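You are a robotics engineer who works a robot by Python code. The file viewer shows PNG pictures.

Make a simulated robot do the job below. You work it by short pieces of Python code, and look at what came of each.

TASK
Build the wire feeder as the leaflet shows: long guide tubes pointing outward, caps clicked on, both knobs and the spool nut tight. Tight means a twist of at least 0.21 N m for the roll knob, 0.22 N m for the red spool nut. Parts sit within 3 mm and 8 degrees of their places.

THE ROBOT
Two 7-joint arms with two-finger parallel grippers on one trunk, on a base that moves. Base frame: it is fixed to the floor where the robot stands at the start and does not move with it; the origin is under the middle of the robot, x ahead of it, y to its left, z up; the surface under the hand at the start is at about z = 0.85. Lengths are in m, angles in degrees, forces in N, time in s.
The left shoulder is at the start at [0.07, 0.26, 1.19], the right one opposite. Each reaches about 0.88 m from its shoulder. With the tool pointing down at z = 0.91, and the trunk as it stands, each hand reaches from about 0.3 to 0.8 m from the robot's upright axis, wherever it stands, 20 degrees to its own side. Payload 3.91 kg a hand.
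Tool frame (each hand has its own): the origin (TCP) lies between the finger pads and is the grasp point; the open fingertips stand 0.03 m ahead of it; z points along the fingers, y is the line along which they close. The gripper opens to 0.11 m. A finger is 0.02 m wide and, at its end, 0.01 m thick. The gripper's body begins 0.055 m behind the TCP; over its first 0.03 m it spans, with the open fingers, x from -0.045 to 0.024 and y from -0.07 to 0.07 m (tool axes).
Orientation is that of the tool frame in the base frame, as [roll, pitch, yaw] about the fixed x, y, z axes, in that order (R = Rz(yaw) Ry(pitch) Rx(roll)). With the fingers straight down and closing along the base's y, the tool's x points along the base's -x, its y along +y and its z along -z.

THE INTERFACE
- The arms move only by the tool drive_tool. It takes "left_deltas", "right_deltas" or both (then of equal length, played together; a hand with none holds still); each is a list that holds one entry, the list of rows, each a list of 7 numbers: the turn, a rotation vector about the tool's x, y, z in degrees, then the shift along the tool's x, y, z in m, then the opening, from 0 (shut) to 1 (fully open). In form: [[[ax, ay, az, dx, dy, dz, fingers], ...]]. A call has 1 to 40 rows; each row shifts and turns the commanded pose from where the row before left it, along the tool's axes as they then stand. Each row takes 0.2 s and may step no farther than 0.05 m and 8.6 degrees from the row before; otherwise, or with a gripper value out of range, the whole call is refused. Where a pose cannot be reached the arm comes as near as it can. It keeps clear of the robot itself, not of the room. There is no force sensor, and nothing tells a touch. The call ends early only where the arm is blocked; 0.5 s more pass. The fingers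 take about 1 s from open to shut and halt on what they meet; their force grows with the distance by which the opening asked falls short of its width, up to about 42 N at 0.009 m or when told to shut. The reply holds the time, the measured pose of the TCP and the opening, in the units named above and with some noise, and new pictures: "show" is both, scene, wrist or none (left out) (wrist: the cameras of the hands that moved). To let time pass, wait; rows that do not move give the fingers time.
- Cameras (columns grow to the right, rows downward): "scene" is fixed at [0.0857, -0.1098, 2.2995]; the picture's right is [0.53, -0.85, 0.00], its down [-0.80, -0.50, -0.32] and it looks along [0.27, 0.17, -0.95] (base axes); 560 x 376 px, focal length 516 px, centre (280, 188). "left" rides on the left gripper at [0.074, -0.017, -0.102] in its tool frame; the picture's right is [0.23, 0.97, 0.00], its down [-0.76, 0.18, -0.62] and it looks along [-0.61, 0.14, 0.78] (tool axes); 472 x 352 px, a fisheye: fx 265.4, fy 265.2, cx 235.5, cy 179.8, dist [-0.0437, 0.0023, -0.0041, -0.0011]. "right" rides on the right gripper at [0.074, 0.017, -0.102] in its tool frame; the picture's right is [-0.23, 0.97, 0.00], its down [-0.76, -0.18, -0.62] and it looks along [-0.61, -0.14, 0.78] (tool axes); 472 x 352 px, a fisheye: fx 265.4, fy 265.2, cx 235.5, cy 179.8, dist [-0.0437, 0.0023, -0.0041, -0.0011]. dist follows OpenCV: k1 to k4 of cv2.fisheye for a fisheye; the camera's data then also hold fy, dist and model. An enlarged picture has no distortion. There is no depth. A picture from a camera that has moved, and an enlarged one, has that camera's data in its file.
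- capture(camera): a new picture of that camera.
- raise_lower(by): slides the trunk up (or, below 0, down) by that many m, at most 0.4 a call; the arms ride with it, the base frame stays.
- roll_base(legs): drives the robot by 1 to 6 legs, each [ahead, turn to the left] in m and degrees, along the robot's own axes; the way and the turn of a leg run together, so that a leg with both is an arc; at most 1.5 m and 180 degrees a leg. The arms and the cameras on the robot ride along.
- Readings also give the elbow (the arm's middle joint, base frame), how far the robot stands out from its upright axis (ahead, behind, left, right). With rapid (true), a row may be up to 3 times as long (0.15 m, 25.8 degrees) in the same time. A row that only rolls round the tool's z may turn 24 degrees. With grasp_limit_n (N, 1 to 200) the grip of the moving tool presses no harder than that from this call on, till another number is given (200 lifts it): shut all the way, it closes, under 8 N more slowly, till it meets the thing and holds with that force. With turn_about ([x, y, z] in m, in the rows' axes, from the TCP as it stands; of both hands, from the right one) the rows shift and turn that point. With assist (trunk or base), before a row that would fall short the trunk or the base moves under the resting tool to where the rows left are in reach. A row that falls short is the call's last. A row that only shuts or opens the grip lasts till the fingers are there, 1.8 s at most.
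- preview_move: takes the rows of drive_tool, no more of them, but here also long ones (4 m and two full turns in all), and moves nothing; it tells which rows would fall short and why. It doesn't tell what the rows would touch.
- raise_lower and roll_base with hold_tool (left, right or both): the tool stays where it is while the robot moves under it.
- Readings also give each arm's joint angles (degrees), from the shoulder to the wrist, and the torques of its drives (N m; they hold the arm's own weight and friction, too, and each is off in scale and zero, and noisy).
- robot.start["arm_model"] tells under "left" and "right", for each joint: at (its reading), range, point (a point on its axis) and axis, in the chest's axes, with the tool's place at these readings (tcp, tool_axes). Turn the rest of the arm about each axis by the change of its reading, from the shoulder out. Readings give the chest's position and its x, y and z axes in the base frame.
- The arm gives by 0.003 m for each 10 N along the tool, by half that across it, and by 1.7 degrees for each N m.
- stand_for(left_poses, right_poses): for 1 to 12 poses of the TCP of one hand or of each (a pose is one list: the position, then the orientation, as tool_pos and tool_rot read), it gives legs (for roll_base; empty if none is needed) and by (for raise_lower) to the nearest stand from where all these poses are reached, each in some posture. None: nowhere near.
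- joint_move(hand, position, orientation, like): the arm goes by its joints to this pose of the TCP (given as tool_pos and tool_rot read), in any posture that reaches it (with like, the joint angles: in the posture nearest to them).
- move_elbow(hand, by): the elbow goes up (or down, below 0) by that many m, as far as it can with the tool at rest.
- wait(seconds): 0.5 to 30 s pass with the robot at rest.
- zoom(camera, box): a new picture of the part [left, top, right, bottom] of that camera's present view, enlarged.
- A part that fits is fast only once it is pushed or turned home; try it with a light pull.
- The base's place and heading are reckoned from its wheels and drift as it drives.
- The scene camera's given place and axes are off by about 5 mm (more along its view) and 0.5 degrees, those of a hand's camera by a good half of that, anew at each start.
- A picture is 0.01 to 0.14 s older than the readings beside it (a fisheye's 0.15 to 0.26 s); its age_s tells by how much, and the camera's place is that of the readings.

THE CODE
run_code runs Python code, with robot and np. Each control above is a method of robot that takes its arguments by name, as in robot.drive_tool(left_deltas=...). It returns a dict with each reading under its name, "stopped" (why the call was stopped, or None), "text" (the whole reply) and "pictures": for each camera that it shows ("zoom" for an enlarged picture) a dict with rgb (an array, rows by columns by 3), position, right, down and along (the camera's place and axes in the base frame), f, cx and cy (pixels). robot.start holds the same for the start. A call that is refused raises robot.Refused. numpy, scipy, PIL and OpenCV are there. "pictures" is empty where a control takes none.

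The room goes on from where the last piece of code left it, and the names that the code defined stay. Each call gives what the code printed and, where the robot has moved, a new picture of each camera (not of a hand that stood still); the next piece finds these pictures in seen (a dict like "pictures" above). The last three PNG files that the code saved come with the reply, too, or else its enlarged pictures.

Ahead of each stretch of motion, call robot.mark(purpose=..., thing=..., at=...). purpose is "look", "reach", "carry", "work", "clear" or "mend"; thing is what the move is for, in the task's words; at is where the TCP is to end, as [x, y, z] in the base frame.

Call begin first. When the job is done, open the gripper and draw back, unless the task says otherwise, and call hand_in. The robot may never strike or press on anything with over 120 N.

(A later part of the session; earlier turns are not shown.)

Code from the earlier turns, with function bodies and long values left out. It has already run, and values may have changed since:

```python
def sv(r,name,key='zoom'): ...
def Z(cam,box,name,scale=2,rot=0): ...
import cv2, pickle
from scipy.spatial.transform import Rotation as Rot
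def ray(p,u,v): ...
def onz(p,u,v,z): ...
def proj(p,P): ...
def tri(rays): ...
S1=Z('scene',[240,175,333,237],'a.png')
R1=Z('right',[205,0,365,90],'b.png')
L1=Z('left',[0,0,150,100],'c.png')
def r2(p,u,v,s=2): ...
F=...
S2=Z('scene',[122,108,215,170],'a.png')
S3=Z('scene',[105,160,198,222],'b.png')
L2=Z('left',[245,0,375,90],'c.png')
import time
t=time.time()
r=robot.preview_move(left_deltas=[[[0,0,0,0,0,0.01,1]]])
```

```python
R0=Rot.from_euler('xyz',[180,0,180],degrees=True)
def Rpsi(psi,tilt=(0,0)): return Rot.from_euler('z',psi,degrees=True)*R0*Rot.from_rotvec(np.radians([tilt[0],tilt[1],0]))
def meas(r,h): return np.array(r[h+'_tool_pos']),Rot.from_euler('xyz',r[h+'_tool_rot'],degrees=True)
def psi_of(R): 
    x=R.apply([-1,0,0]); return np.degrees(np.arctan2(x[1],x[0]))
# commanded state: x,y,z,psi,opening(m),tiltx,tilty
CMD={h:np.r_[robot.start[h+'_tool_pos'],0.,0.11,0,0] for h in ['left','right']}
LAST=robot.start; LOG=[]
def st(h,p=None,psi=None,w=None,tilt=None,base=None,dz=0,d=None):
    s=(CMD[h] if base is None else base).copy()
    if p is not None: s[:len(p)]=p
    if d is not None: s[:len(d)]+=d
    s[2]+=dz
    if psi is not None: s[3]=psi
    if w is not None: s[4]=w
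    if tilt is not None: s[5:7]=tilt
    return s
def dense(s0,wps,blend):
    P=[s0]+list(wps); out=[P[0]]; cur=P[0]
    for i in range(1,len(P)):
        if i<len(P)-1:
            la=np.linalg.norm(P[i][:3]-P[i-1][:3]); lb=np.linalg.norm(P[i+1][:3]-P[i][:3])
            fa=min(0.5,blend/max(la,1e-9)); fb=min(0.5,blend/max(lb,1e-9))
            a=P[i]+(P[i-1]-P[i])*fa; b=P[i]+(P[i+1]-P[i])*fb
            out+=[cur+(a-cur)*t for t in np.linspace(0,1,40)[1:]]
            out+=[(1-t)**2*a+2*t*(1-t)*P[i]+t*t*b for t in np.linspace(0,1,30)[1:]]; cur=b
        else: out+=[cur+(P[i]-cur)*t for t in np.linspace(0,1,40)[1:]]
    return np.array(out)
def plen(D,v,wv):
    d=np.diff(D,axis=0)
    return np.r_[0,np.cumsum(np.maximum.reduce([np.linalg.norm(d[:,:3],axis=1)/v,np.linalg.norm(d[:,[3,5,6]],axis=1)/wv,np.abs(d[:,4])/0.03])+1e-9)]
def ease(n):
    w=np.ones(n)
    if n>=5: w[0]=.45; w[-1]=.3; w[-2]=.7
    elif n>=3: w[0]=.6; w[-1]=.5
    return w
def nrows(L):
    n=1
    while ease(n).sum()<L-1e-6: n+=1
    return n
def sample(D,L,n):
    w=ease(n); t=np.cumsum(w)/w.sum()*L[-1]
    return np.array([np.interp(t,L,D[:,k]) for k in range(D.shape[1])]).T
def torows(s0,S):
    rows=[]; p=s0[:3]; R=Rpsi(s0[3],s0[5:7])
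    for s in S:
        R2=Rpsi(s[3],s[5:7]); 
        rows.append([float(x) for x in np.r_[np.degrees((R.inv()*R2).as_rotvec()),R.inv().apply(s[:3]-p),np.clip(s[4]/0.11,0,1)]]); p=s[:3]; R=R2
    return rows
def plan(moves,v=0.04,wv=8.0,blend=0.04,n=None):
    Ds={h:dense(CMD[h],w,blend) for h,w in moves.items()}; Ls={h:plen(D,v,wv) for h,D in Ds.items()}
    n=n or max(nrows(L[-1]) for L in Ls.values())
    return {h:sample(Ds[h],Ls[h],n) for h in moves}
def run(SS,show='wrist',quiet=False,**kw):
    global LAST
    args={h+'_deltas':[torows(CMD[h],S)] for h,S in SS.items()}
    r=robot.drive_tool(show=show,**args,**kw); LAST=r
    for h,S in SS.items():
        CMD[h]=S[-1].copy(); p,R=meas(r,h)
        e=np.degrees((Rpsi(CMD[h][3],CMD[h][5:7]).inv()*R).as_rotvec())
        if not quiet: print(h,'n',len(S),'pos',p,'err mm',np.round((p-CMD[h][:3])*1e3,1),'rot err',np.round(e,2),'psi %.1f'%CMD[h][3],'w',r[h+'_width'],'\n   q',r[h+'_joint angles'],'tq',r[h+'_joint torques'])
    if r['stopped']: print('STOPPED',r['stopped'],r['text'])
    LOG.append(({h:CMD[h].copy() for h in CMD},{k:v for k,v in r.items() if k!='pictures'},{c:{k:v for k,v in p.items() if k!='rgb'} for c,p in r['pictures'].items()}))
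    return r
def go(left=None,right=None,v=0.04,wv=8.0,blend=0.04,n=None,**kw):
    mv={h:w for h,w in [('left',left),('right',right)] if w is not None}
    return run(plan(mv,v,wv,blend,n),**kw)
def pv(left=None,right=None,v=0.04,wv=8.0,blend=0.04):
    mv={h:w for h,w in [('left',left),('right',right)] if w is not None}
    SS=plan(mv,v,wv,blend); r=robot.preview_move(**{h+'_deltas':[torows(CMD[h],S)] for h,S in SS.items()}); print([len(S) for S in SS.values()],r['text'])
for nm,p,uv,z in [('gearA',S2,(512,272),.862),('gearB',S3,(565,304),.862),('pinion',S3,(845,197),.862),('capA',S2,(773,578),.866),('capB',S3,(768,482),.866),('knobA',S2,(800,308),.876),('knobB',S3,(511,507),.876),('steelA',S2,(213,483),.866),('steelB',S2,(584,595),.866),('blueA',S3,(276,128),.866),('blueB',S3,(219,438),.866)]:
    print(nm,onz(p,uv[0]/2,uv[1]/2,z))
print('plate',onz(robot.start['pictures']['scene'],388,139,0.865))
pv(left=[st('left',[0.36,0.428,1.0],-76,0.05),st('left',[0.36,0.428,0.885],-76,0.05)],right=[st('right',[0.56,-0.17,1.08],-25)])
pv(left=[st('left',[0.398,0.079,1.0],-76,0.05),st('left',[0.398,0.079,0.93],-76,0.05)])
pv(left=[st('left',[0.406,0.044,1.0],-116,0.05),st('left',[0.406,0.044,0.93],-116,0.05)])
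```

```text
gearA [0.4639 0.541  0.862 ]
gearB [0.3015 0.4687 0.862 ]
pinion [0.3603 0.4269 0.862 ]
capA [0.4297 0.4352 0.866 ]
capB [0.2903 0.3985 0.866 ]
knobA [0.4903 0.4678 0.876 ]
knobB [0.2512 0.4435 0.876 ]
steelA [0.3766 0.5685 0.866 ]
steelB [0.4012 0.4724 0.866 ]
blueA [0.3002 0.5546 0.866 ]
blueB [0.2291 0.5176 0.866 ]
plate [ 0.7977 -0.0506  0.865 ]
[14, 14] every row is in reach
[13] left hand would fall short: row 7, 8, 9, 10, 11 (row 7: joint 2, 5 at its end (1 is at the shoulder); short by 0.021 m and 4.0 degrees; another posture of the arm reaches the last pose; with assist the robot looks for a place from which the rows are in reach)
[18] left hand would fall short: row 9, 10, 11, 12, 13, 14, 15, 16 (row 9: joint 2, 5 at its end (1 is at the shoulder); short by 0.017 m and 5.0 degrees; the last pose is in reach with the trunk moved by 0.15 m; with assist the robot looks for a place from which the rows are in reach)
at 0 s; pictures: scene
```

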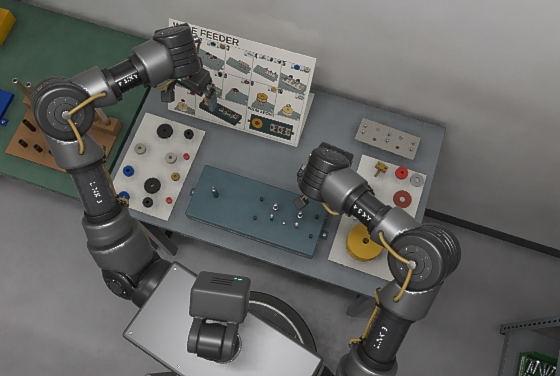

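```python
AM=robot.start['arm_model']
def rodr(a,t):
    K=np.array([[0,-a[2],a[1]],[a[2],0,-a[0]],[-a[1],a[0],0]]); return np.eye(3)+np.sin(t)*K+(1-np.cos(t))*K@K
_M={h:dict(at=np.array(m['at']),rng=np.array(m['range']),pt=np.array(m['point']),ax=np.array(m['axis'])/np.linalg.norm(m['axis'],axis=1)[:,None],tcp=np.array(m['tcp']),Rt=Rot.from_matrix(np.array(m['tool_axes']).T).as_matrix()) for h,m in AM.items()}
def fk(h,q,jac=False):
    m=_M[h]; R=np.eye(3); t=np.zeros(3); A=[];Pn=[]
    for i in range(7):
        a=R@m['ax'][i]; p=R@m['pt'][i]+t; A.append(a);Pn.append(p)
        Ri=rodr(a,np.radians(q[i]-m['at'][i])); R=Ri@R; t=Ri@(t-p)+p
    P=R@m['tcp']+t; Rt=R@m['Rt']
    if not jac: return P,Rt,np.array(Pn)
    A=np.array(A);Pn=np.array(Pn)
    return P,Rt,np.r_[np.cross(A,P-Pn).T,A.T]
def ik(h,P,R,q0,it=60,center=0.0,lim=True):
    m=_M[h]; q=np.array(q0,float); lo,hi=m['rng'].T
    for k in range(it):
        p,Rt,J=fk(h,q,True); e=np.r_[P-p,0.3*Rot.from_matrix(R@Rt.T).as_rotvec()]; J=J*np.r_[1,1,1,.3,.3,.3][:,None]
        if np.linalg.norm(e)<2e-5 and (center==0 or k>it-10): break
        free=np.ones(7,bool)
        for _ in range(3):
            Jf=J*free; Ji=Jf.T@np.linalg.inv(Jf@Jf.T+1e-5*np.eye(6)); dq=Ji@e
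            if center and k<it-12:
                x=(q-(lo+hi)/2); mar=(hi-lo)/2-np.abs(x); g=-np.sign(x)*np.exp(-mar/12.); g[6]=0
                dq+=center*(np.eye(7)-Ji@Jf)@(g*free)
            dq=np.degrees(dq); dq*=min(1,15/max(np.abs(dq).max(),1e-9))
            bad=((q<=lo+1e-6)&(dq<0))|((q>=hi-1e-6)&(dq>0)); bad[6]=False
            if not bad.any(): break
            free&=~bad
        q=q+dq; q[:6]=np.clip(q[:6],lo[:6],hi[:6])
    p,Rt,_=fk(h,q); return q,np.linalg.norm(np.r_[P-p,0.3*Rot.from_matrix(R@Rt.T).as_rotvec()])
def margin(h,q): 
    lo,hi=_M[h]['rng'].T; return np.minimum(q-lo,hi-q)
tg={'left':{'blueB':(0.229,0.518,0.885),'gearA':(0.464,0.541,.885),'capB':(0.29,0.40,.885),'pinion':(0.36,0.427,.885),'D1':(0.389,0.114,0.935),'D2':(0.406,0.044,0.935),'D2hi':(0.406,0.044,1.02),'I2':(0.44,0.052,0.96)},
'right':{'plate':(0.798,-0.05,0.89),'platehi':(0.798,-0.05,0.98),'nut':(0.72,-0.14,0.885),'spool':(0.43,-0.2,0.92),'D2':(0.406,0.044,0.96),'black':(0.395,0.163,0.96),'post':(0.365,0.29,0.93),'posthi':(0.365,0.29,1.06)}}
for h in tg:
  for nm,P in tg[h].items():
    s=''
    for dz in [-0.1,0,0.08,0.16,0.23]:
        q,e=ik(h,np.array(P)-[0,0,1.1894+dz],Rpsi(-76).as_matrix(),_M[h]['at'],it=80,center=0.3)
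        s+=' | %5.1f e%4.0f q7 %4.0f'%(margin(h,q)[:6].min(),e*1e3,q[6])
        if dz==0.08: qq=q
    print(h[0],nm.ljust(7),s,np.round(qq))
```

```text
l blueB    |   3.8 e   0 q7   51 |   8.2 e   0 q7   48 |  15.8 e   0 q7   43 |   0.0 e   7 q7   39 |   0.0 e  88 q7   35 [-14. 101. -33. 128. -44. -18.  43.]
l gearA    |  18.8 e   0 q7   48 |  12.4 e   0 q7   51 |   0.0 e   0 q7   59 |   0.0 e  85 q7   58 |   0.0 e 142 q7   59 [-66. 137.   2.  92. -19.  15.  59.]
l capB     |   0.0 e  16 q7   76 |   0.3 e   0 q7   80 |   0.0 e   0 q7   73 |   0.0 e 108 q7   69 |   0.0 e 183 q7   62 [-66. 133.   6. 135. -26. -25.  73.]
l pinion   |  10.5 e   0 q7   75 |  14.4 e   0 q7   72 |   1.6 e   0 q7   69 |   0.0 e  84 q7   66 |   0.0 e 160 q7   64 [-64. 132.  12. 123. -31. -12.  69.]
l D1       |   0.0 e  66 q7  120 |   0.0 e  87 q7  114 |   0.0 e 119 q7  106 |   0.0 e 164 q7   98 |   0.0 e 213 q7   86 [-66. 147.  48. 134. -44.  -4. 106.]
l D2       |   0.0 e 120 q7  118 |   0.0 e 140 q7  113 |   0.0 e 170 q7  105 |   0.0 e 216 q7  105 |   0.0 e 258 q7   99 [-66. 147.  52. 132. -42.  -1. 105.]
l D2hi     |   0.0 e 123 q7  117 |   0.0 e 121 q7  118 |   0.0 e 138 q7  114 |   0.0 e 168 q7  107 |   0.0 e 208 q7  106 [-66. 147.  67. 133. -54.   6. 114.]
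l I2       |   0.0 e 129 q7  111 |   0.0 e 130 q7  110 |   0.0 e 156 q7  105 |   0.0 e 200 q7   91 |   0.0 e 240 q7  100 [-66. 147.  56. 129. -46.   1. 105.]
r plate    |   0.0 e 165 q7 -122 |   0.0 e 154 q7 -110 |   0.0 e 175 q7 -104 |   0.0 e 155 q7 -119 |   0.0 e 194 q7 -113 [  90.  -11. -147.   31.  -21.   57. -104.]
r platehi  |   0.0 e 144 q7 -129 |   0.0 e 146 q7 -130 |   0.0 e 156 q7 -109 |   0.0 e 160 q7 -115 |   0.0 e 143 q7 -115 [  94.  -13. -147.   26.  -26.   64. -109.]
r nut      |   0.0 e  29 q7 -137 |   0.0 e  27 q7 -147 |   0.0 e  43 q7 -129 |   0.0 e  69 q7 -127 |   0.0 e  94 q7 -125 [  89.   -6. -147.   36.  -41.   44. -129.]
r spool    |  17.3 e   0 q7  -99 |  19.1 e   0 q7 -100 |  22.7 e   0 q7 -105 |  23.6 e   0 q7 -113 |  25.5 e   0 q7 -122 [  98.   26. -122.  119.  -61.   -7. -105.]
r D2       |  16.1 e   0 q7  -79 |  13.8 e   0 q7  -79 |  12.5 e   0 q7  -83 |  12.2 e   0 q7  -89 |  12.6 e   0 q7  -98 [ 102.  -10. -115.  102.  -61.    7.  -83.]
r black    |   0.0 e  18 q7  -87 |   0.0 e   8 q7  -91 |   0.0 e  11 q7  -95 |   0.0 e  12 q7 -104 |   0.0 e  12 q7 -120 [ 87. -23. -95.  76. -84.  -2. -95.]
r post     |   0.0 e 178 q7  -86 |   0.0 e 108 q7  -93 |   0.0 e 107 q7 -102 |   0.0 e 230 q7 -123 |   0.0 e 181 q7 -122 [  71.  -23.  -84.   74.  -84.  -20. -102.]
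r posthi   |   0.0 e 153 q7  -64 |   0.0 e 217 q7  -88 |   0.0 e 174 q7  -87 |   0.0 e 108 q7  -96 |   0.0 e 125 q7  -93 [ 115.  -23. -105.   84.  -69.   38.  -87.]
at 0 s; pictures: none, as the robot has not moved
```

```python
QN=np.array([100,20,-120,110,-60,0,0.])
def reach(tg,stand=(0,0,0),dzs=(-0.1,0,0.08,0.16,0.23)):
  Rb=Rot.from_euler('z',stand[2],degrees=True)
  for h in tg:
    for nm,P in tg[h].items():
      s=''
      for dz in dzs:
        best=None
        for q0 in [QN,[70,30,-80,80,-60,-20,0],[60,0,-60,60,-60,-30,0],[130,30,-140,100,-40,20,0]]:
            q,e=ik(h,Rb.inv().apply(np.array(P)-[stand[0],stand[1],1.1894+dz]),Rpsi(-76-stand[2]).as_matrix(),q0,it=70,center=0.3)
            sc=margin(h,q)[:6].min()-e*1e4
            if best is None or sc>best[0]: best=(sc,q,e)
        _,q,e=best
        s+=' | %5.1f e%4.0f q7 %4.0f'%(margin(h,q)[:6].min(),e*1e3,(q[6]+180)%360-180)
        if dz==0: qq=q
      print(h[0],nm.ljust(7),s,np.round(qq))
reach(tg,dzs=(-0.2,-0.1,0,0.1))
def pose(P,psi): return list(map(float,P))+list(map(float,Rpsi(psi).as_euler('xyz',degrees=True)))
print(robot.stand_for(left_poses=[pose(P,-76) for P in tg['left'].values()],right_poses=[pose(P,-76) for P in tg['right'].values()])['text'])
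print(robot.stand_for(left_poses=[pose(P,-76) for P in tg['left'].values()])['text'])
print(robot.stand_for(right_poses=[pose(P,-76) for P in tg['right'].values()])['text'])
```

```text
l blueB    |   0.0 e 106 q7   78 |   0.0 e  88 q7   76 |   8.1 e   0 q7   49 |  18.4 e   0 q7   40 [ 15. 107. -46. 136. -57.  -9.  49.]
l gearA    |   0.0 e   0 q7   37 |   5.3 e   0 q7   41 |  13.3 e   0 q7   40 |  22.5 e   0 q7   36 [ 107.   66. -125.   93.  -71.    6.   40.]
l capB     |   0.0 e  14 q7   83 |   0.0 e  24 q7   82 |   0.0 e   3 q7   82 |  11.0 e   0 q7   72 [ 122.   66. -147.  144.  -63.  -13.   82.]
l pinion   |   0.8 e   0 q7   73 |   5.3 e   0 q7   75 |  11.8 e   0 q7   71 |  20.8 e   0 q7   63 [ 109.   69. -126.  129.  -72.   -5.   71.]
l D1       |  19.5 e   0 q7  123 |  14.3 e   0 q7  127 |  15.2 e   0 q7  126 |  22.2 e   0 q7  120 [ 113.   12. -119.  129.  -58.    4.  126.]
l D2       |  28.0 e   0 q7  124 |  25.1 e   0 q7  128 |  25.4 e   0 q7  127 |  24.0 e   0 q7  121 [ 112.    2. -117.  118.  -57.    8.  127.]
l D2hi     |  21.7 e   0 q7  116 |  28.3 e   0 q7  125 |  24.8 e   0 q7  128 |  25.1 e   0 q7  126 [ 125.    4. -114.  119.  -56.   21.  128.]
l I2       |  26.4 e   0 q7  115 |  27.7 e   0 q7  120 |  26.6 e   0 q7  120 |  24.6 e   0 q7  116 [ 115.    4. -117.  113.  -57.   14.  120.]
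r plate    |   0.0 e 148 q7 -111 |   0.0 e 124 q7 -119 |   0.0 e 166 q7 -122 |   0.0 e 178 q7 -113 [  87.  -18. -147.    7.  -39.   72. -122.]
r platehi  |   0.0 e 166 q7 -101 |   0.0 e 162 q7 -105 |   0.0 e 131 q7 -132 |   0.0 e 158 q7 -126 [  96.  -18. -147.   13.  -52.   70. -132.]
r nut      |   0.0 e  47 q7 -141 |   0.0 e  28 q7 -145 |   0.0 e  26 q7 -146 |   0.0 e  40 q7 -136 [  90.  -11. -147.   20.  -59.   55. -146.]
r spool    |  21.5 e   0 q7 -102 |  17.3 e   0 q7  -99 |  19.1 e   0 q7 -100 |  22.8 e   0 q7 -106 [ 111.   26. -122.  125.  -61.    3. -100.]
r D2       |  17.6 e   0 q7  -83 |  16.1 e   0 q7  -79 |  13.8 e   0 q7  -79 |  12.4 e   0 q7  -84 [ 115.   -9. -112.  106.  -58.   17.  -79.]
r black    |   0.0 e  10 q7  -87 |   0.0 e  16 q7  -91 |   0.0 e   8 q7  -91 |   0.0 e  11 q7  -97 [ 99. -23. -93.  80. -84.   9. -91.]
r post     |   0.0 e 128 q7  -82 |   0.0 e 182 q7  -88 |   0.0 e 108 q7  -93 |   0.0 e 107 q7 -104 [ 86. -23. -84.  79. -84.  -6. -93.]
r posthi   |   0.0 e  97 q7  -66 |   0.0 e 132 q7  -67 |   0.0 e 191 q7  -83 |   0.0 e 124 q7  -90 [ 131.  -23. -103.   84.  -69.   54.  -83.]
legs: None
by: None
legs: [[0.0, -90.0], [0.075, 0.0], [0.0, 90.0]]
by: 0.0
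legs: [[0.0, -45.0], [0.1061, 0.0], [0.0, 105.0]]
by: 0.2
at 0 s; pictures: scene
```

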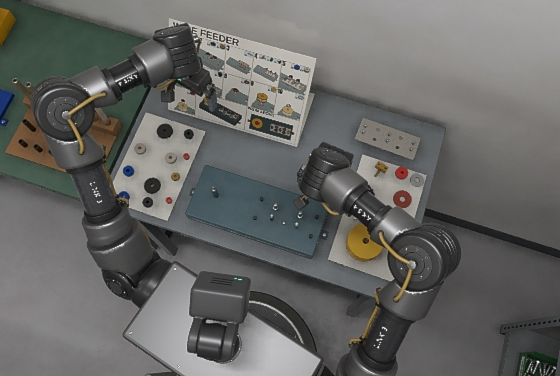

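```python
S4=Z('scene',[340,150,440,220],'a.png'); R2=Z('right',[70,20,270,230],'b.png'); S5=Z('scene',[345,110,438,175],'a.png')
for nm,uv,z in [('brass',(476,172),.876),('nut',(689,243),.866),('washer',(852,321),.857),('brake',(693,527),.855)]:
    print(nm,onz(S4,uv[0]/2,uv[1]/2,z))
for nm,uv,z in [('brass',(762,808),.876),('nut',(672,838),.866),('washer',(604,843),.857),('brake',(571,749),.855),('black',(709,687),.876),('green',(391,634),.876),('spool',(453,464),.895)]:
    print(nm,onz(R2,uv[0]/2,uv[1]/2,z))
print('spool',tri([r2(R2,453,464),r2(L1,139,562)]))
print('brake',tri([r2(R2,571,749),r2(L1,367,871)]))
print('green',tri([r2(R2,374,618),r2(L1,125,678)]))
print('black',tri([r2(R2,688,682),r2(L1,440,849)]))
sc=robot.start['pictures']['scene']
for nm,uv,z in [('tableFR',(400,306),.85),('tableBR',(447,125),.85),('tableFL',(170,227),.85),('post',(213.5,188),.96),('leaftopR',(316,58),1.08),('leafbotR',(298,147),.85)]:
    print(nm,onz(sc,*uv,z))
Z('scene',[120,190,420,376],'a.png');Z('scene',[0,0,220,200],'b.png');Z('scene',[320,190,460,300],'c.png')
```

```text
brass [ 0.7065 -0.0775  0.876 ]
nut [ 0.7235 -0.1369  0.866 ]
washer [ 0.731  -0.1858  0.857 ]
brake [ 0.6558 -0.1764  0.855 ]
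brass [ 0.7084 -0.0707  0.876 ]
nut [ 0.7289 -0.1337  0.866 ]
washer [ 0.7315 -0.1809  0.857 ]
brake [ 0.6565 -0.1729  0.855 ]
black [ 0.6195 -0.0762  0.876 ]
green [ 0.5528 -0.2213  0.876 ]
spool [ 0.4763 -0.142   0.895 ]
spool (array([ 0.4763, -0.139 ,  0.9023]), [0.001831524364316906, 0.001831524364316803])
brake (array([ 0.6538, -0.1703,  0.8614]), [0.0014251293005179868, 0.0014251293005179942])
green (array([ 0.5444, -0.2245,  0.8781]), [0.0024804443614177773, 0.0024804443614178744])
black (array([ 0.6139, -0.0856,  0.8787]), [0.0013777812784568995, 0.0013777812784567603])
tableFR [ 0.381  -0.3144  0.85  ]
tableBR [ 0.943  -0.1821  0.85  ]
tableFL [0.2277 0.353  0.85  ]
post [0.369  0.2813 0.96  ]
leaftopR [0.7991 0.22   1.08  ]
leafbotR [0.6369 0.1696 0.85  ]
at 0 s; pictures: a.png, b.png, c.png
```

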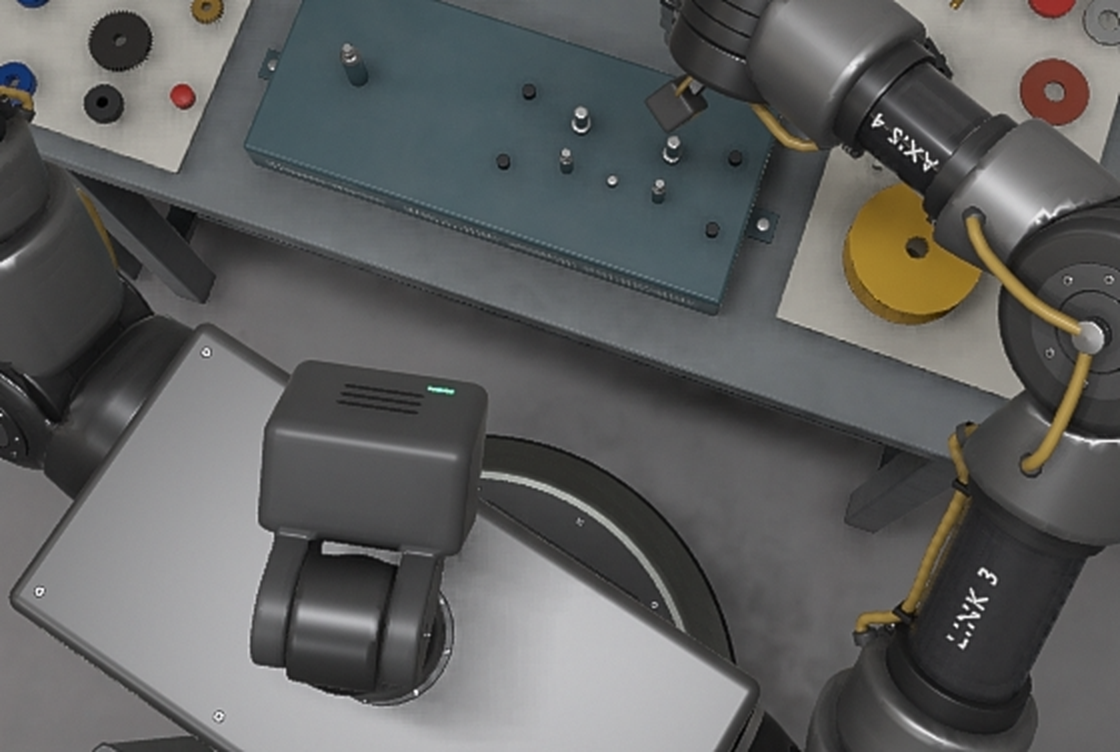

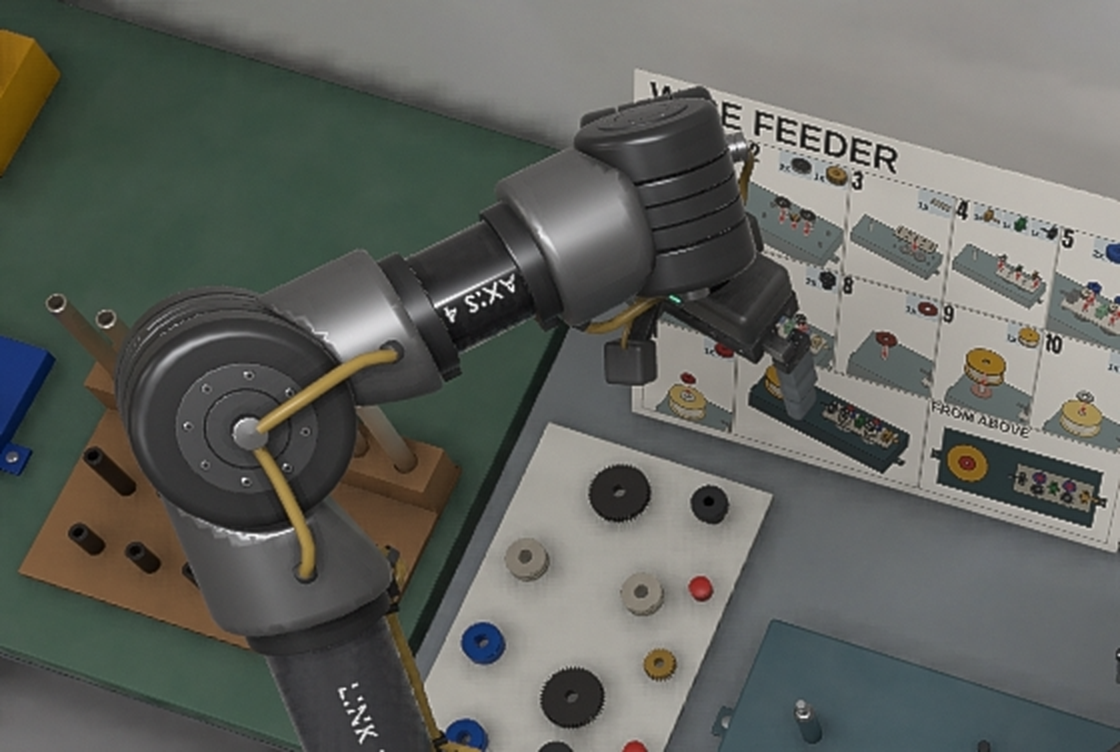

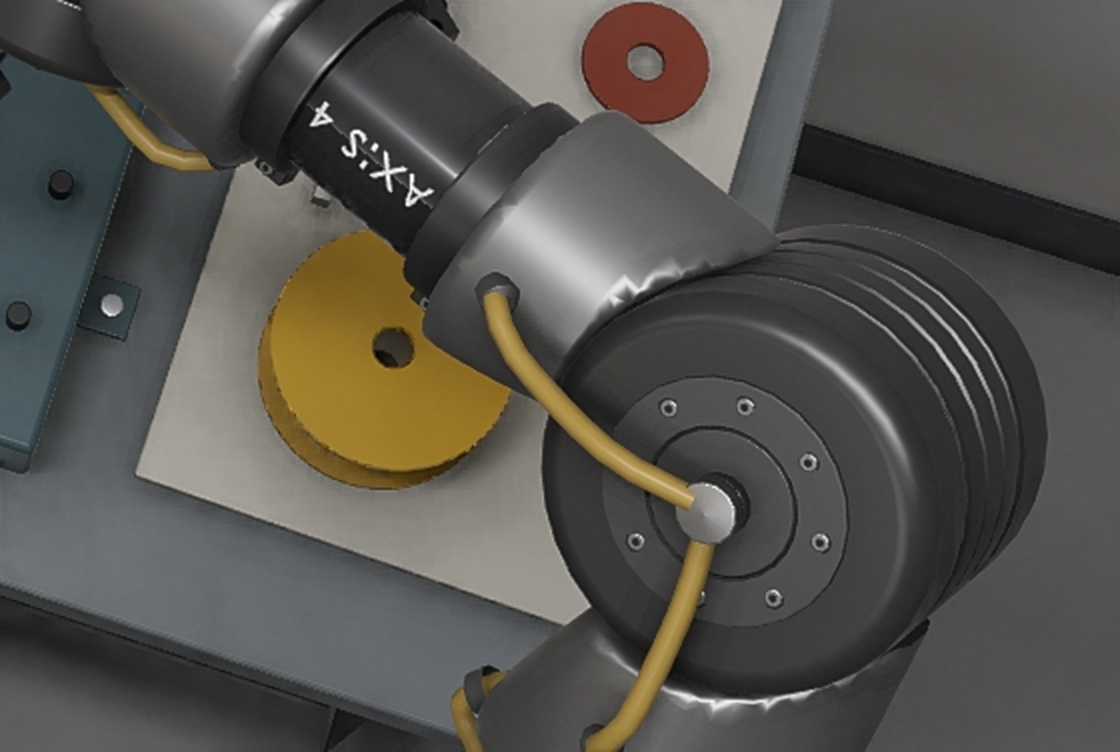

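```python
t=time.time()
# sample the tool-down reach of the right arm (left is its mirror), best joint margin per cell
xs=np.arange(0.1,0.86,0.05); ys=np.arange(-0.65,0.36,0.05); zs=np.array([-0.52,-0.42,-0.32,-0.22,-0.12])
MAP=np.full((len(xs),len(ys),len(zs)),-50.)
Rm=Rpsi(-76).as_matrix()
for k,z in enumerate(zs):
  for i,x in enumerate(xs):
    for j,y in enumerate(ys):
        d=np.hypot(x-0.07,y+0.26)
        if d>0.74 or d<0.12: continue
        az=np.degrees(np.arctan2(y+0.26,x-0.07))
        q,e=ik('right',np.array([x,y,z]),Rm,[105,np.clip(35-az,-20,70),-120,np.interp(d,[0.25,0.7],[135,50]),-60,5,-90],it=36,center=0.5)
        MAP[i,j,k]=margin('right',q)[:6].min() if e<5e-4 else max(-50,-e*500)
print(time.time()-t)
for k in [1,2]:
    print(zs[k]); print('     '+' '.join('%4.0f'%(y*100) for y in ys))
    for i,x in enumerate(xs): print('%4.2f '%x+' '.join('%4.0f'%m for m in MAP[i,:,k]))
```

```text
24.318350553512573
-0.42
      -65  -60  -55  -50  -45  -40  -35  -30  -25  -20  -15  -10   -5    0    5   10   15   20   25   30   35
0.10   27   26   18   10    4   -5  -50  -50  -50  -50  -50  -14  -16  -19  -24  -32  -40  -50  -18  -38  -50
0.15   33   28   20   12    5   -1  -11  -50  -50  -50  -10   -0   -1   -5  -12  -20  -31  -42  -50  -40  -50
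0.20   36   31   23   15    8    3   -2   -8  -10   -7    0    4    5    2    0   -9  -21  -34  -49  -50  -50
0.25   32   31   27   20   13    8    4    2    1    2    5   10   13    8    3    0  -13  -27  -43  -50  -50
0.30   28   28   26   25   20   15   11    9    8   10   12   17   19   13    7    1   -6  -22  -39  -50  -50
0.35   26   26   25   24   23   22   19   17   17   18   20   22   22   16   10    3   -2  -19  -50  -50  -50
0.40   25   25   24   24   23   23   23   23   23   23   23   23   23   18   11    5   -1  -37  -50  -50  -50
0.45   25   25   24   24   24   24   23   23   24   24   24   24   23   19   12    4  -13  -46  -50  -50  -50
0.50   25   25   24   24   24   24   24   24   24   24   24   24   23   18   10    2  -28  -50  -50  -50  -50
0.55   12   24   24   24   24   24   24   24   24   24   24   24   23   15    6  -50  -50  -50  -50  -50  -50
0.60  -16    0   22   24   24   24   24   24   24   24   23   23   18    8   -4  -21  -50  -50  -50  -50  -50
0.65  -40  -26  -13   -0   16   23   23   23   23   22   22   15    2   -6  -16  -30  -46  -50  -50  -50  -50
0.70  -50  -50  -40  -29  -21  -13   -8   -8   -5   -8  -13  -21  -28  -40  -32  -50  -50  -50  -50  -50  -50
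0.75  -50  -50  -50  -50  -44  -40  -35  -35  -34  -37  -41  -48  -50  -50  -50  -50  -50  -50  -50  -50  -50
0.80  -50  -50  -50  -50  -50  -50  -50  -50  -50  -50  -50  -50  -50  -50  -50  -50  -50  -50  -50  -50  -50
0.85  -50  -50  -50  -50  -50  -50  -50  -50  -50  -50  -50  -50  -50  -50  -50  -50  -50  -50  -50  -50  -50
-0.32
      -65  -60  -55  -50  -45  -40  -35  -30  -25  -20  -15  -10   -5    0    5   10   15   20   25   30   35
0.10   25   17    7   -3  -28  -46  -50  -50  -50  -50  -50  -41  -31  -30  -35  -44  -50  -50  -50  -50  -50
0.15   29   19    9    0  -19  -46  -49  -50  -50  -50  -43  -30  -16  -13  -20  -29  -40  -50  -50  -50  -50
0.20   26   22   12    3  -12  -25  -36  -43  -44  -40  -29  -17   -3    0   -5  -16  -28  -42  -50  -50  -50
0.25   16   15   12    6    0  -11  -20  -26  -27  -23  -14   -3    4    6    1   -3  -17  -33  -50  -50  -50
0.30    7    6    5    5    8    2   -3   -7   -8   -5    0    5   11   12    6    0   -9  -26  -43  -50  -50
0.35    7    6    7    9   11   11    7    5    5    6    9   13   19   16    9    3   -3  -21  -39  -50  -50
0.40   11   10   11   12   14   16   17   15   15   16   19   23   25   18   11    5   -1  -19  -38  -50  -50
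0.45   13   13   14   15   16   17   19   20   21   23   24   25   25   19   12    5   -2  -20  -50  -50  -50
0.50   15   15   16   17   17   18   20   21   22   23   24   24   24   19   12    4   -7  -42  -50  -50  -50
0.55   16   16   17   17   18   19   20   21   22   23   23   23   23   17    9    0  -50  -50  -50  -50  -50
0.60  -13   11   17   18   18   19   20   21   21   22   22   22   20   12    2  -36  -50  -50  -50  -50  -50
0.65  -37  -21   -5   12   17   18   19   20   20   20   20   20   12    2   -9  -24  -40  -50  -50  -50  -50
0.70  -50  -47  -35  -19  -13   -6    4    8    9    7    0   -7  -16  -29  -24  -35  -50  -50  -50  -50  -50
0.75  -50  -50  -50  -45  -41  -37  -31  -28  -25  -28  -32  -40  -50  -50  -50  -50  -50  -50  -50  -50  -50
0.80  -50  -50  -50  -50  -50  -50  -50  -50  -50  -50  -50  -50  -50  -50  -50  -50  -50  -50  -50  -50  -50
0.85  -50  -50  -50  -50  -50  -50  -50  -50  -50  -50  -50  -50  -50  -50  -50  -50  -50  -50  -50  -50  -50
at 0 s; pictures: none, as the robot has not moved
```

```python
from scipy.interpolate import RegularGridInterpolator as RGI
MI=RGI((xs,ys,zs),MAP,bounds_error=False,fill_value=-50)
PL=dict(blueB=(0.229,0.518,0.885),gearA=(0.464,0.541,.885),capB=(0.29,0.40,.885),knobB=(0.251,0.4435,0.89),knobA=(0.49,0.47,.89),D1=(0.389,0.114,0.95),D2=(0.406,0.044,0.935),D2hi=(0.406,0.044,1.0),I2=(0.44,0.052,0.97))
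PR1=dict(plate=(0.798,-0.05,0.89),platehi=(0.78,-0.05,0.96),brass=(.707,-.074,.89),green=(.55,-.22,.89),cen=(.414,.083,.97),black=(0.395,0.163,0.96))
PR2=dict(washer=(0.731,-0.183,0.885),spool=(0.476,-0.14,0.92),spoolhi=(0.476,-0.14,1.02),post=(0.369,0.281,0.93),posthi=(0.369,0.281,1.03))
def sc_(h,P,stand,dz):
    Q=Rot.from_euler('z',-stand[2],degrees=True).apply(np.array(list(P.values()))-[stand[0],stand[1],1.1894+dz])
    if h=='left': Q[:,1]*=-1
    return MI(Q)
dzs=[0,0.05,0.1,0.15,0.2]
res=[]
for hd in range(0,50,4):
  for x in np.arange(-0.04,0.15,0.02):
    for y in np.arange(-0.1,0.16,0.02):
        s=(x,y,hd)
        b=[max((sc_(h,P,s,dz).min(),dz) for dz in dzs) for h,P in [('left',PL),('right',PR1),('right',PR2)]]
        res.append((s,b))
for name,key in [('all',lambda b:min(x[0] for x in b)),('L+R1',lambda b:min(b[0][0],b[1][0])),('R1+R2',lambda b:min(b[1][0],b[2][0]))]:
    print(name)
    for s,b in sorted(res,key=lambda r:-key(r[1]))[:5]: print('  ',np.round(s,2),np.round(b,2).tolist())
print('turn only')
for hd in range(0,60,5):
    s=(0,0,hd); print(hd,[np.round(max((sc_(h,P,s,dz).min(),dz) for dz in dzs),2).tolist() for h,P in [('left',PL),('right',PR1),('right',PR2)]])
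```

```text
all
   [ 0.02  0.   24.  ] [[2.71, 0.0], [4.21, 0.0], [2.8, 0.0]]
   [ 0.04 -0.08 36.  ] [[2.7, 0.0], [17.48, 0.1], [2.99, 0.2]]
   [ 0.02 -0.02 28.  ] [[1.66, 0.0], [7.71, 0.05], [3.84, 0.15]]
   [ 0.02 -0.04 28.  ] [[4.16, 0.0], [5.49, 0.0], [1.6, 0.0]]
   [ 0.04  0.02 20.  ] [[3.38, 0.0], [8.59, 0.0], [1.37, 0.0]]
L+R1
   [ 0.06 -0.08 28.  ] [[10.89, 0.0], [11.25, 0.05], [-10.96, 0.05]]
   [ 0.08 -0.1  32.  ] [[10.81, 0.0], [10.76, 0.1], [-14.77, 0.05]]
   [ 0.06 -0.06 24.  ] [[11.64, 0.0], [10.44, 0.0], [-15.43, 0.05]]
   [ 0.06 -0.1  32.  ] [[9.99, 0.0], [12.43, 0.1], [-8.0, 0.05]]
   [ 0.08 -0.08 28.  ] [[11.37, 0.0], [9.62, 0.05], [-14.39, 0.05]]
R1+R2
   [ 0.  0. 32.] [[-15.01, 0.1], [13.99, 0.05], [11.01, 0.2]]
   [-0.02  0.04 36.  ] [[-41.74, 0.1], [10.76, 0.1], [11.71, 0.2]]
   [ 0.02  0.08 24.  ] [[-22.08, 0.15], [10.61, 0.1], [11.79, 0.2]]
   [ 0.    0.08 32.  ] [[-42.62, 0.1], [11.57, 0.15], [10.59, 0.2]]
   [ 0.    0.02 32.  ] [[-21.97, 0.1], [12.12, 0.05], [10.5, 0.2]]
turn only
0 [[22.36, 0.2], [-49.98, 0.0], [-47.41, 0.1]]
5 [[19.14, 0.2], [-47.53, 0.0], [-39.68, 0.05]]
10 [[14.62, 0.1], [-40.44, 0.0], [-26.0, 0.05]]
15 [[10.1, 0.05], [-29.69, 0.0], [-11.51, 0.05]]
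20 [[5.97, 0.0], [-17.65, 0.0], [0.49, 0.0]]
25 [[1.12, 0.0], [-4.18, 0.0], [5.82, 0.0]]
30 [[-9.57, 0.05], [7.15, 0.0], [9.67, 0.2]]
35 [[-23.06, 0.1], [12.53, 0.1], [8.9, 0.2]]
40 [[-36.14, 0.1], [14.86, 0.15], [5.08, 0.2]]
45 [[-44.99, 0.1], [17.07, 0.2], [2.04, 0.2]]
50 [[-50.0, 0.15], [13.3, 0.2], [-50.0, 0.2]]
55 [[-50.0, 0.2], [-50.0, 0.2], [-50.0, 0.2]]
at 0 s; pictures: none, as the robot has not moved
```

```python
ch=np.array([0,0,1.1894+0.12])
for P,psi in [((0.39,0.40,1.10),-30),((0.38,0.42,1.06),-40)]:
    q,e=ik('left',np.array(P)-ch,Rpsi(psi).as_matrix(),[110,50,-120,120,-60,0,100],it=80,center=0.5); print(np.round(q),e,margin('left',q))
    for t in np.linspace(0,1,7):
        qq=_M['left']['at']*(1-t)+q*t; p,R,Pn=fk('left',qq); print('  ',p+ch,'z axis',R[:,2],'elbow',Pn[3]+ch)
```

```text
[ 129.   61. -130.  130.  -74.   10.  124.] 9.644501170672312e-16 [ 41.4134  83.5713  16.7411  13.8524   9.7228 104.8601  47.5047]
   [0.4885 0.4019 1.3241] z axis [-0.0001 -0.     -1.    ] elbow [0.238  0.4544 1.5889]
   [0.3868 0.5577 1.3216] z axis [ 0.1269 -0.0251 -0.9916] elbow [0.1032 0.5382 1.5657]
   [0.3133 0.6027 1.2251] z axis [ 0.1756 -0.1915 -0.9657] elbow [0.0244 0.5998 1.4727]
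   [0.3145 0.5484 1.1196] z axis [ 0.1482 -0.3861 -0.9105] elbow [0.031  0.6333 1.3667]
   [0.3507 0.4536 1.0679] z axis [ 0.0426 -0.4611 -0.8864] elbow [0.1056 0.6379 1.3087]
   [0.3772 0.3895 1.066 ] z axis [-0.0427 -0.3261 -0.9444] elbow [0.196  0.6174 1.3308]
   [0.39 0.4  1.1 ] z axis [-0. -0. -1.] elbow [0.2439 0.5778 1.4228]
[ 122.   65. -129.  129.  -74.    4.  110.] 1.329926668406121e-15 [ 48.2872  81.7286  17.8345  14.8133   9.5988 111.2674  62.0019]
   [0.4885 0.4019 1.3241] z axis [-0.0001 -0.     -1.    ] elbow [0.238  0.4544 1.5889]
   [0.3894 0.5607 1.3207] z axis [ 0.1179  0.0056 -0.993 ] elbow [0.1084 0.5346 1.5688]
   [0.3094 0.6153 1.2257] z axis [ 0.1543 -0.1275 -0.9798] elbow [0.0274 0.595  1.483 ]
   [0.2996 0.573  1.1134] z axis [ 0.1308 -0.303  -0.944 ] elbow [0.0232 0.6302 1.3795]
   [0.3315 0.4858 1.0477] z axis [ 0.0455 -0.3852 -0.9217] elbow [0.0857 0.6393 1.3125]
   [0.3617 0.4198 1.0343] z axis [-0.0298 -0.283  -0.9587] elbow [0.173  0.6253 1.3155]
   [0.38 0.42 1.06] z axis [-0. -0. -1.] elbow [0.2335 0.5935 1.3877]
at 0 s; pictures: none, as the robot has not moved
```

```python
robot.mark(purpose='reach',thing='brass pinion',at=[0.36,0.427,0.885])
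r=robot.raise_lower(by=0.12); print(r['text'])
q,e=ik('left',np.array([0.39,0.41,1.10])-ch,Rpsi(-30).as_matrix(),[110,50,-120,120,-60,0,100],it=80,center=0.5)
r=robot.joint_move(hand='left',position=[0.39,0.41,1.10],orientation=pose([0,0,0],-30)[3:],like=[float(x) for x in q]); print(r['text']); LAST=r
CMD['left']=np.r_[0.39,0.41,1.10,-30,0.11,0,0]; CMD['right'][2]+=0.12
c=robot.capture(camera='left')['pictures']['left']; print({k:v for k,v in c.items() if k!='rgb'})
```

```text
clock: 2.0
left_tool_pos: [0.4902, 0.4017, 1.3226]
left_tool_rot: [-179.9, -0.1, -180.0]
left_width: 0.1099
left_joint angles: [-26.4, 146.6, 30.9, 95.2, -73.3, 47.2, 131.5]
left_joint torques: [24.29, 4.67, 5.0, -6.55, -0.19, 0.12, -0.01]
left_elbow: [0.2399, 0.4562, 1.5882]
right_tool_pos: [0.4576, 0.0077, 1.2617]
right_tool_rot: [-179.9, 0.0, -180.0]
right_width: 0.1098
right_joint angles: [132.1, -1.0, -106.8, 95.0, -68.1, 40.4, -172.4]
right_joint torques: [19.83, 7.34, 5.06, -4.37, -0.11, 0.12, 0.03]
right_elbow: [0.3565, -0.2259, 1.5567]
trunk travel left (down, up): [-0.82, 0.12]
robot x, y, heading: [-0.0039, 0.0004, -0.2]
stands out: [0.544, 0.284, 0.538, 0.323]
chest position: [0.0001, 0.0009, 1.3097]
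chest axes: [[1.0, 0.0, -0.0007], [0.0, 1.0, -0.0005], [0.0007, 0.0005, 1.0]]
clock: 7.9
left_tool_pos: [0.3899, 0.4106, 1.0995]
left_tool_rot: [-179.9, 0.0, 149.9]
left_width: 0.1099
left_joint angles: [128.7, 62.3, -129.9, 129.2, -75.5, 10.3, 122.0]
left_joint torques: [20.29, -7.96, 6.98, -2.56, -0.14, 0.08, -0.01]
left_elbow: [0.2376, 0.5845, 1.4182]
right_tool_pos: [0.4564, 0.0069, 1.2634]
right_tool_rot: [-179.9, 0.1, -180.0]
right_width: 0.1098
right_joint angles: [132.0, -0.9, -106.5, 94.8, -68.7, 40.4, -172.7]
right_joint torques: [19.52, 6.5, 4.78, -4.03, -0.17, 0.1, -0.04]
right_elbow: [0.3548, -0.2239, 1.5561]
trunk travel left (down, up): [-0.82, 0.12]
robot x, y, heading: [-0.0039, 0.0004, -0.2]
stands out: [0.504, 0.284, 0.662, 0.323]
chest position: [0.0017, -0.001, 1.3101]
chest axes: [[1.0, 0.0, -0.0002], [0.0, 1.0, -0.0001], [0.0002, 0.0001, 1.0]]
{'position': array([0.3174, 0.4327, 1.2018]), 'right': array([ 0.2913,  0.9567, -0.0045]), 'down': array([ 0.7492, -0.2252,  0.623 ]), 'along': array([ 0.5949, -0.1849, -0.7823]), 'f': 265.4, 'cx': 235.5, 'cy': 179.8, 'fy': 265.2, 'dist': array([-0.0437,  0.0023, -0.0041, -0.0011]), 'model': 'fisheye', 'age_s': 0.182}
at 8 s; pictures: scene, right, left
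```

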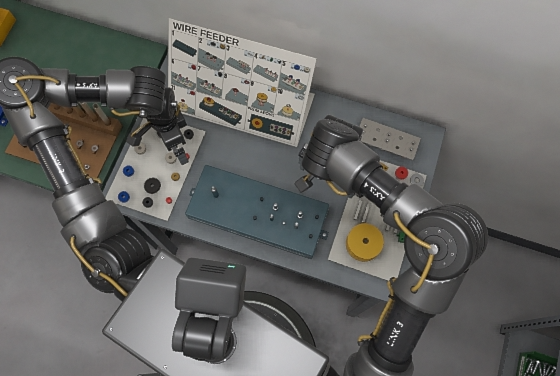

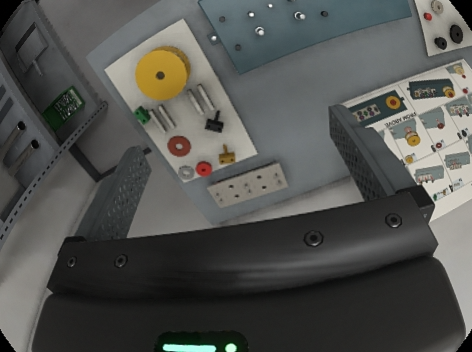

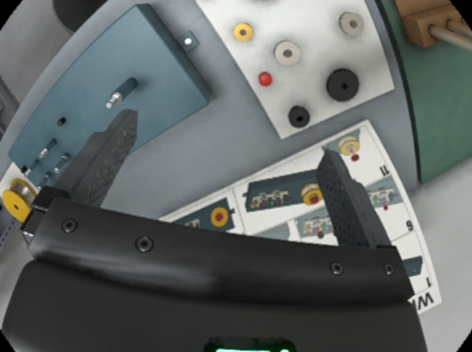

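```python
for i in range(6):
    r=robot.capture(camera='left'); p=r['pictures']['left']
    print(p['position'],p['along'],p['right'],p['age_s'])
for i in range(3):
    p=robot.zoom(camera='left',box=[200,0,280,80])['pictures']['zoom']
    print(p['position'],p['along'],p['right'],p['age_s'],p['f'],p['cx'],p['cy'])
Z('scene',[165,15,258,77],'a.png');Z('scene',[165,55,258,117],'b.png');Z('scene',[335,180,428,275],'c.png')
```

```text
[0.3174 0.4327 1.2018] [ 0.5949 -0.1849 -0.7823] [ 0.2913  0.9567 -0.0045] 0.182
[0.3174 0.4327 1.2018] [ 0.5949 -0.1849 -0.7823] [ 0.2913  0.9567 -0.0045] 0.182
[0.3174 0.4327 1.2018] [ 0.5949 -0.1849 -0.7823] [ 0.2913  0.9567 -0.0045] 0.182
[0.3174 0.4327 1.2018] [ 0.5949 -0.1849 -0.7823] [ 0.2913  0.9567 -0.0045] 0.182
[0.3174 0.4327 1.2018] [ 0.5949 -0.1849 -0.7823] [ 0.2913  0.9567 -0.0045] 0.182
[0.3174 0.4327 1.2018] [ 0.5949 -0.1849 -0.7823] [ 0.2913  0.9567 -0.0045] 0.182
[0.3174 0.4327 1.2018] [ 0.5949 -0.1849 -0.7823] [ 0.2913  0.9567 -0.0045] 0.182 1063.7 212.7 894.9
[0.3174 0.4327 1.2018] [ 0.5949 -0.1849 -0.7823] [ 0.2913  0.9567 -0.0045] 0.182 1063.7 212.7 894.9
[0.3174 0.4327 1.2018] [ 0.5949 -0.1849 -0.7823] [ 0.2913  0.9567 -0.0045] 0.182 1063.7 212.7 894.9
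at 8 s; pictures: a.png, b.png, c.png
```

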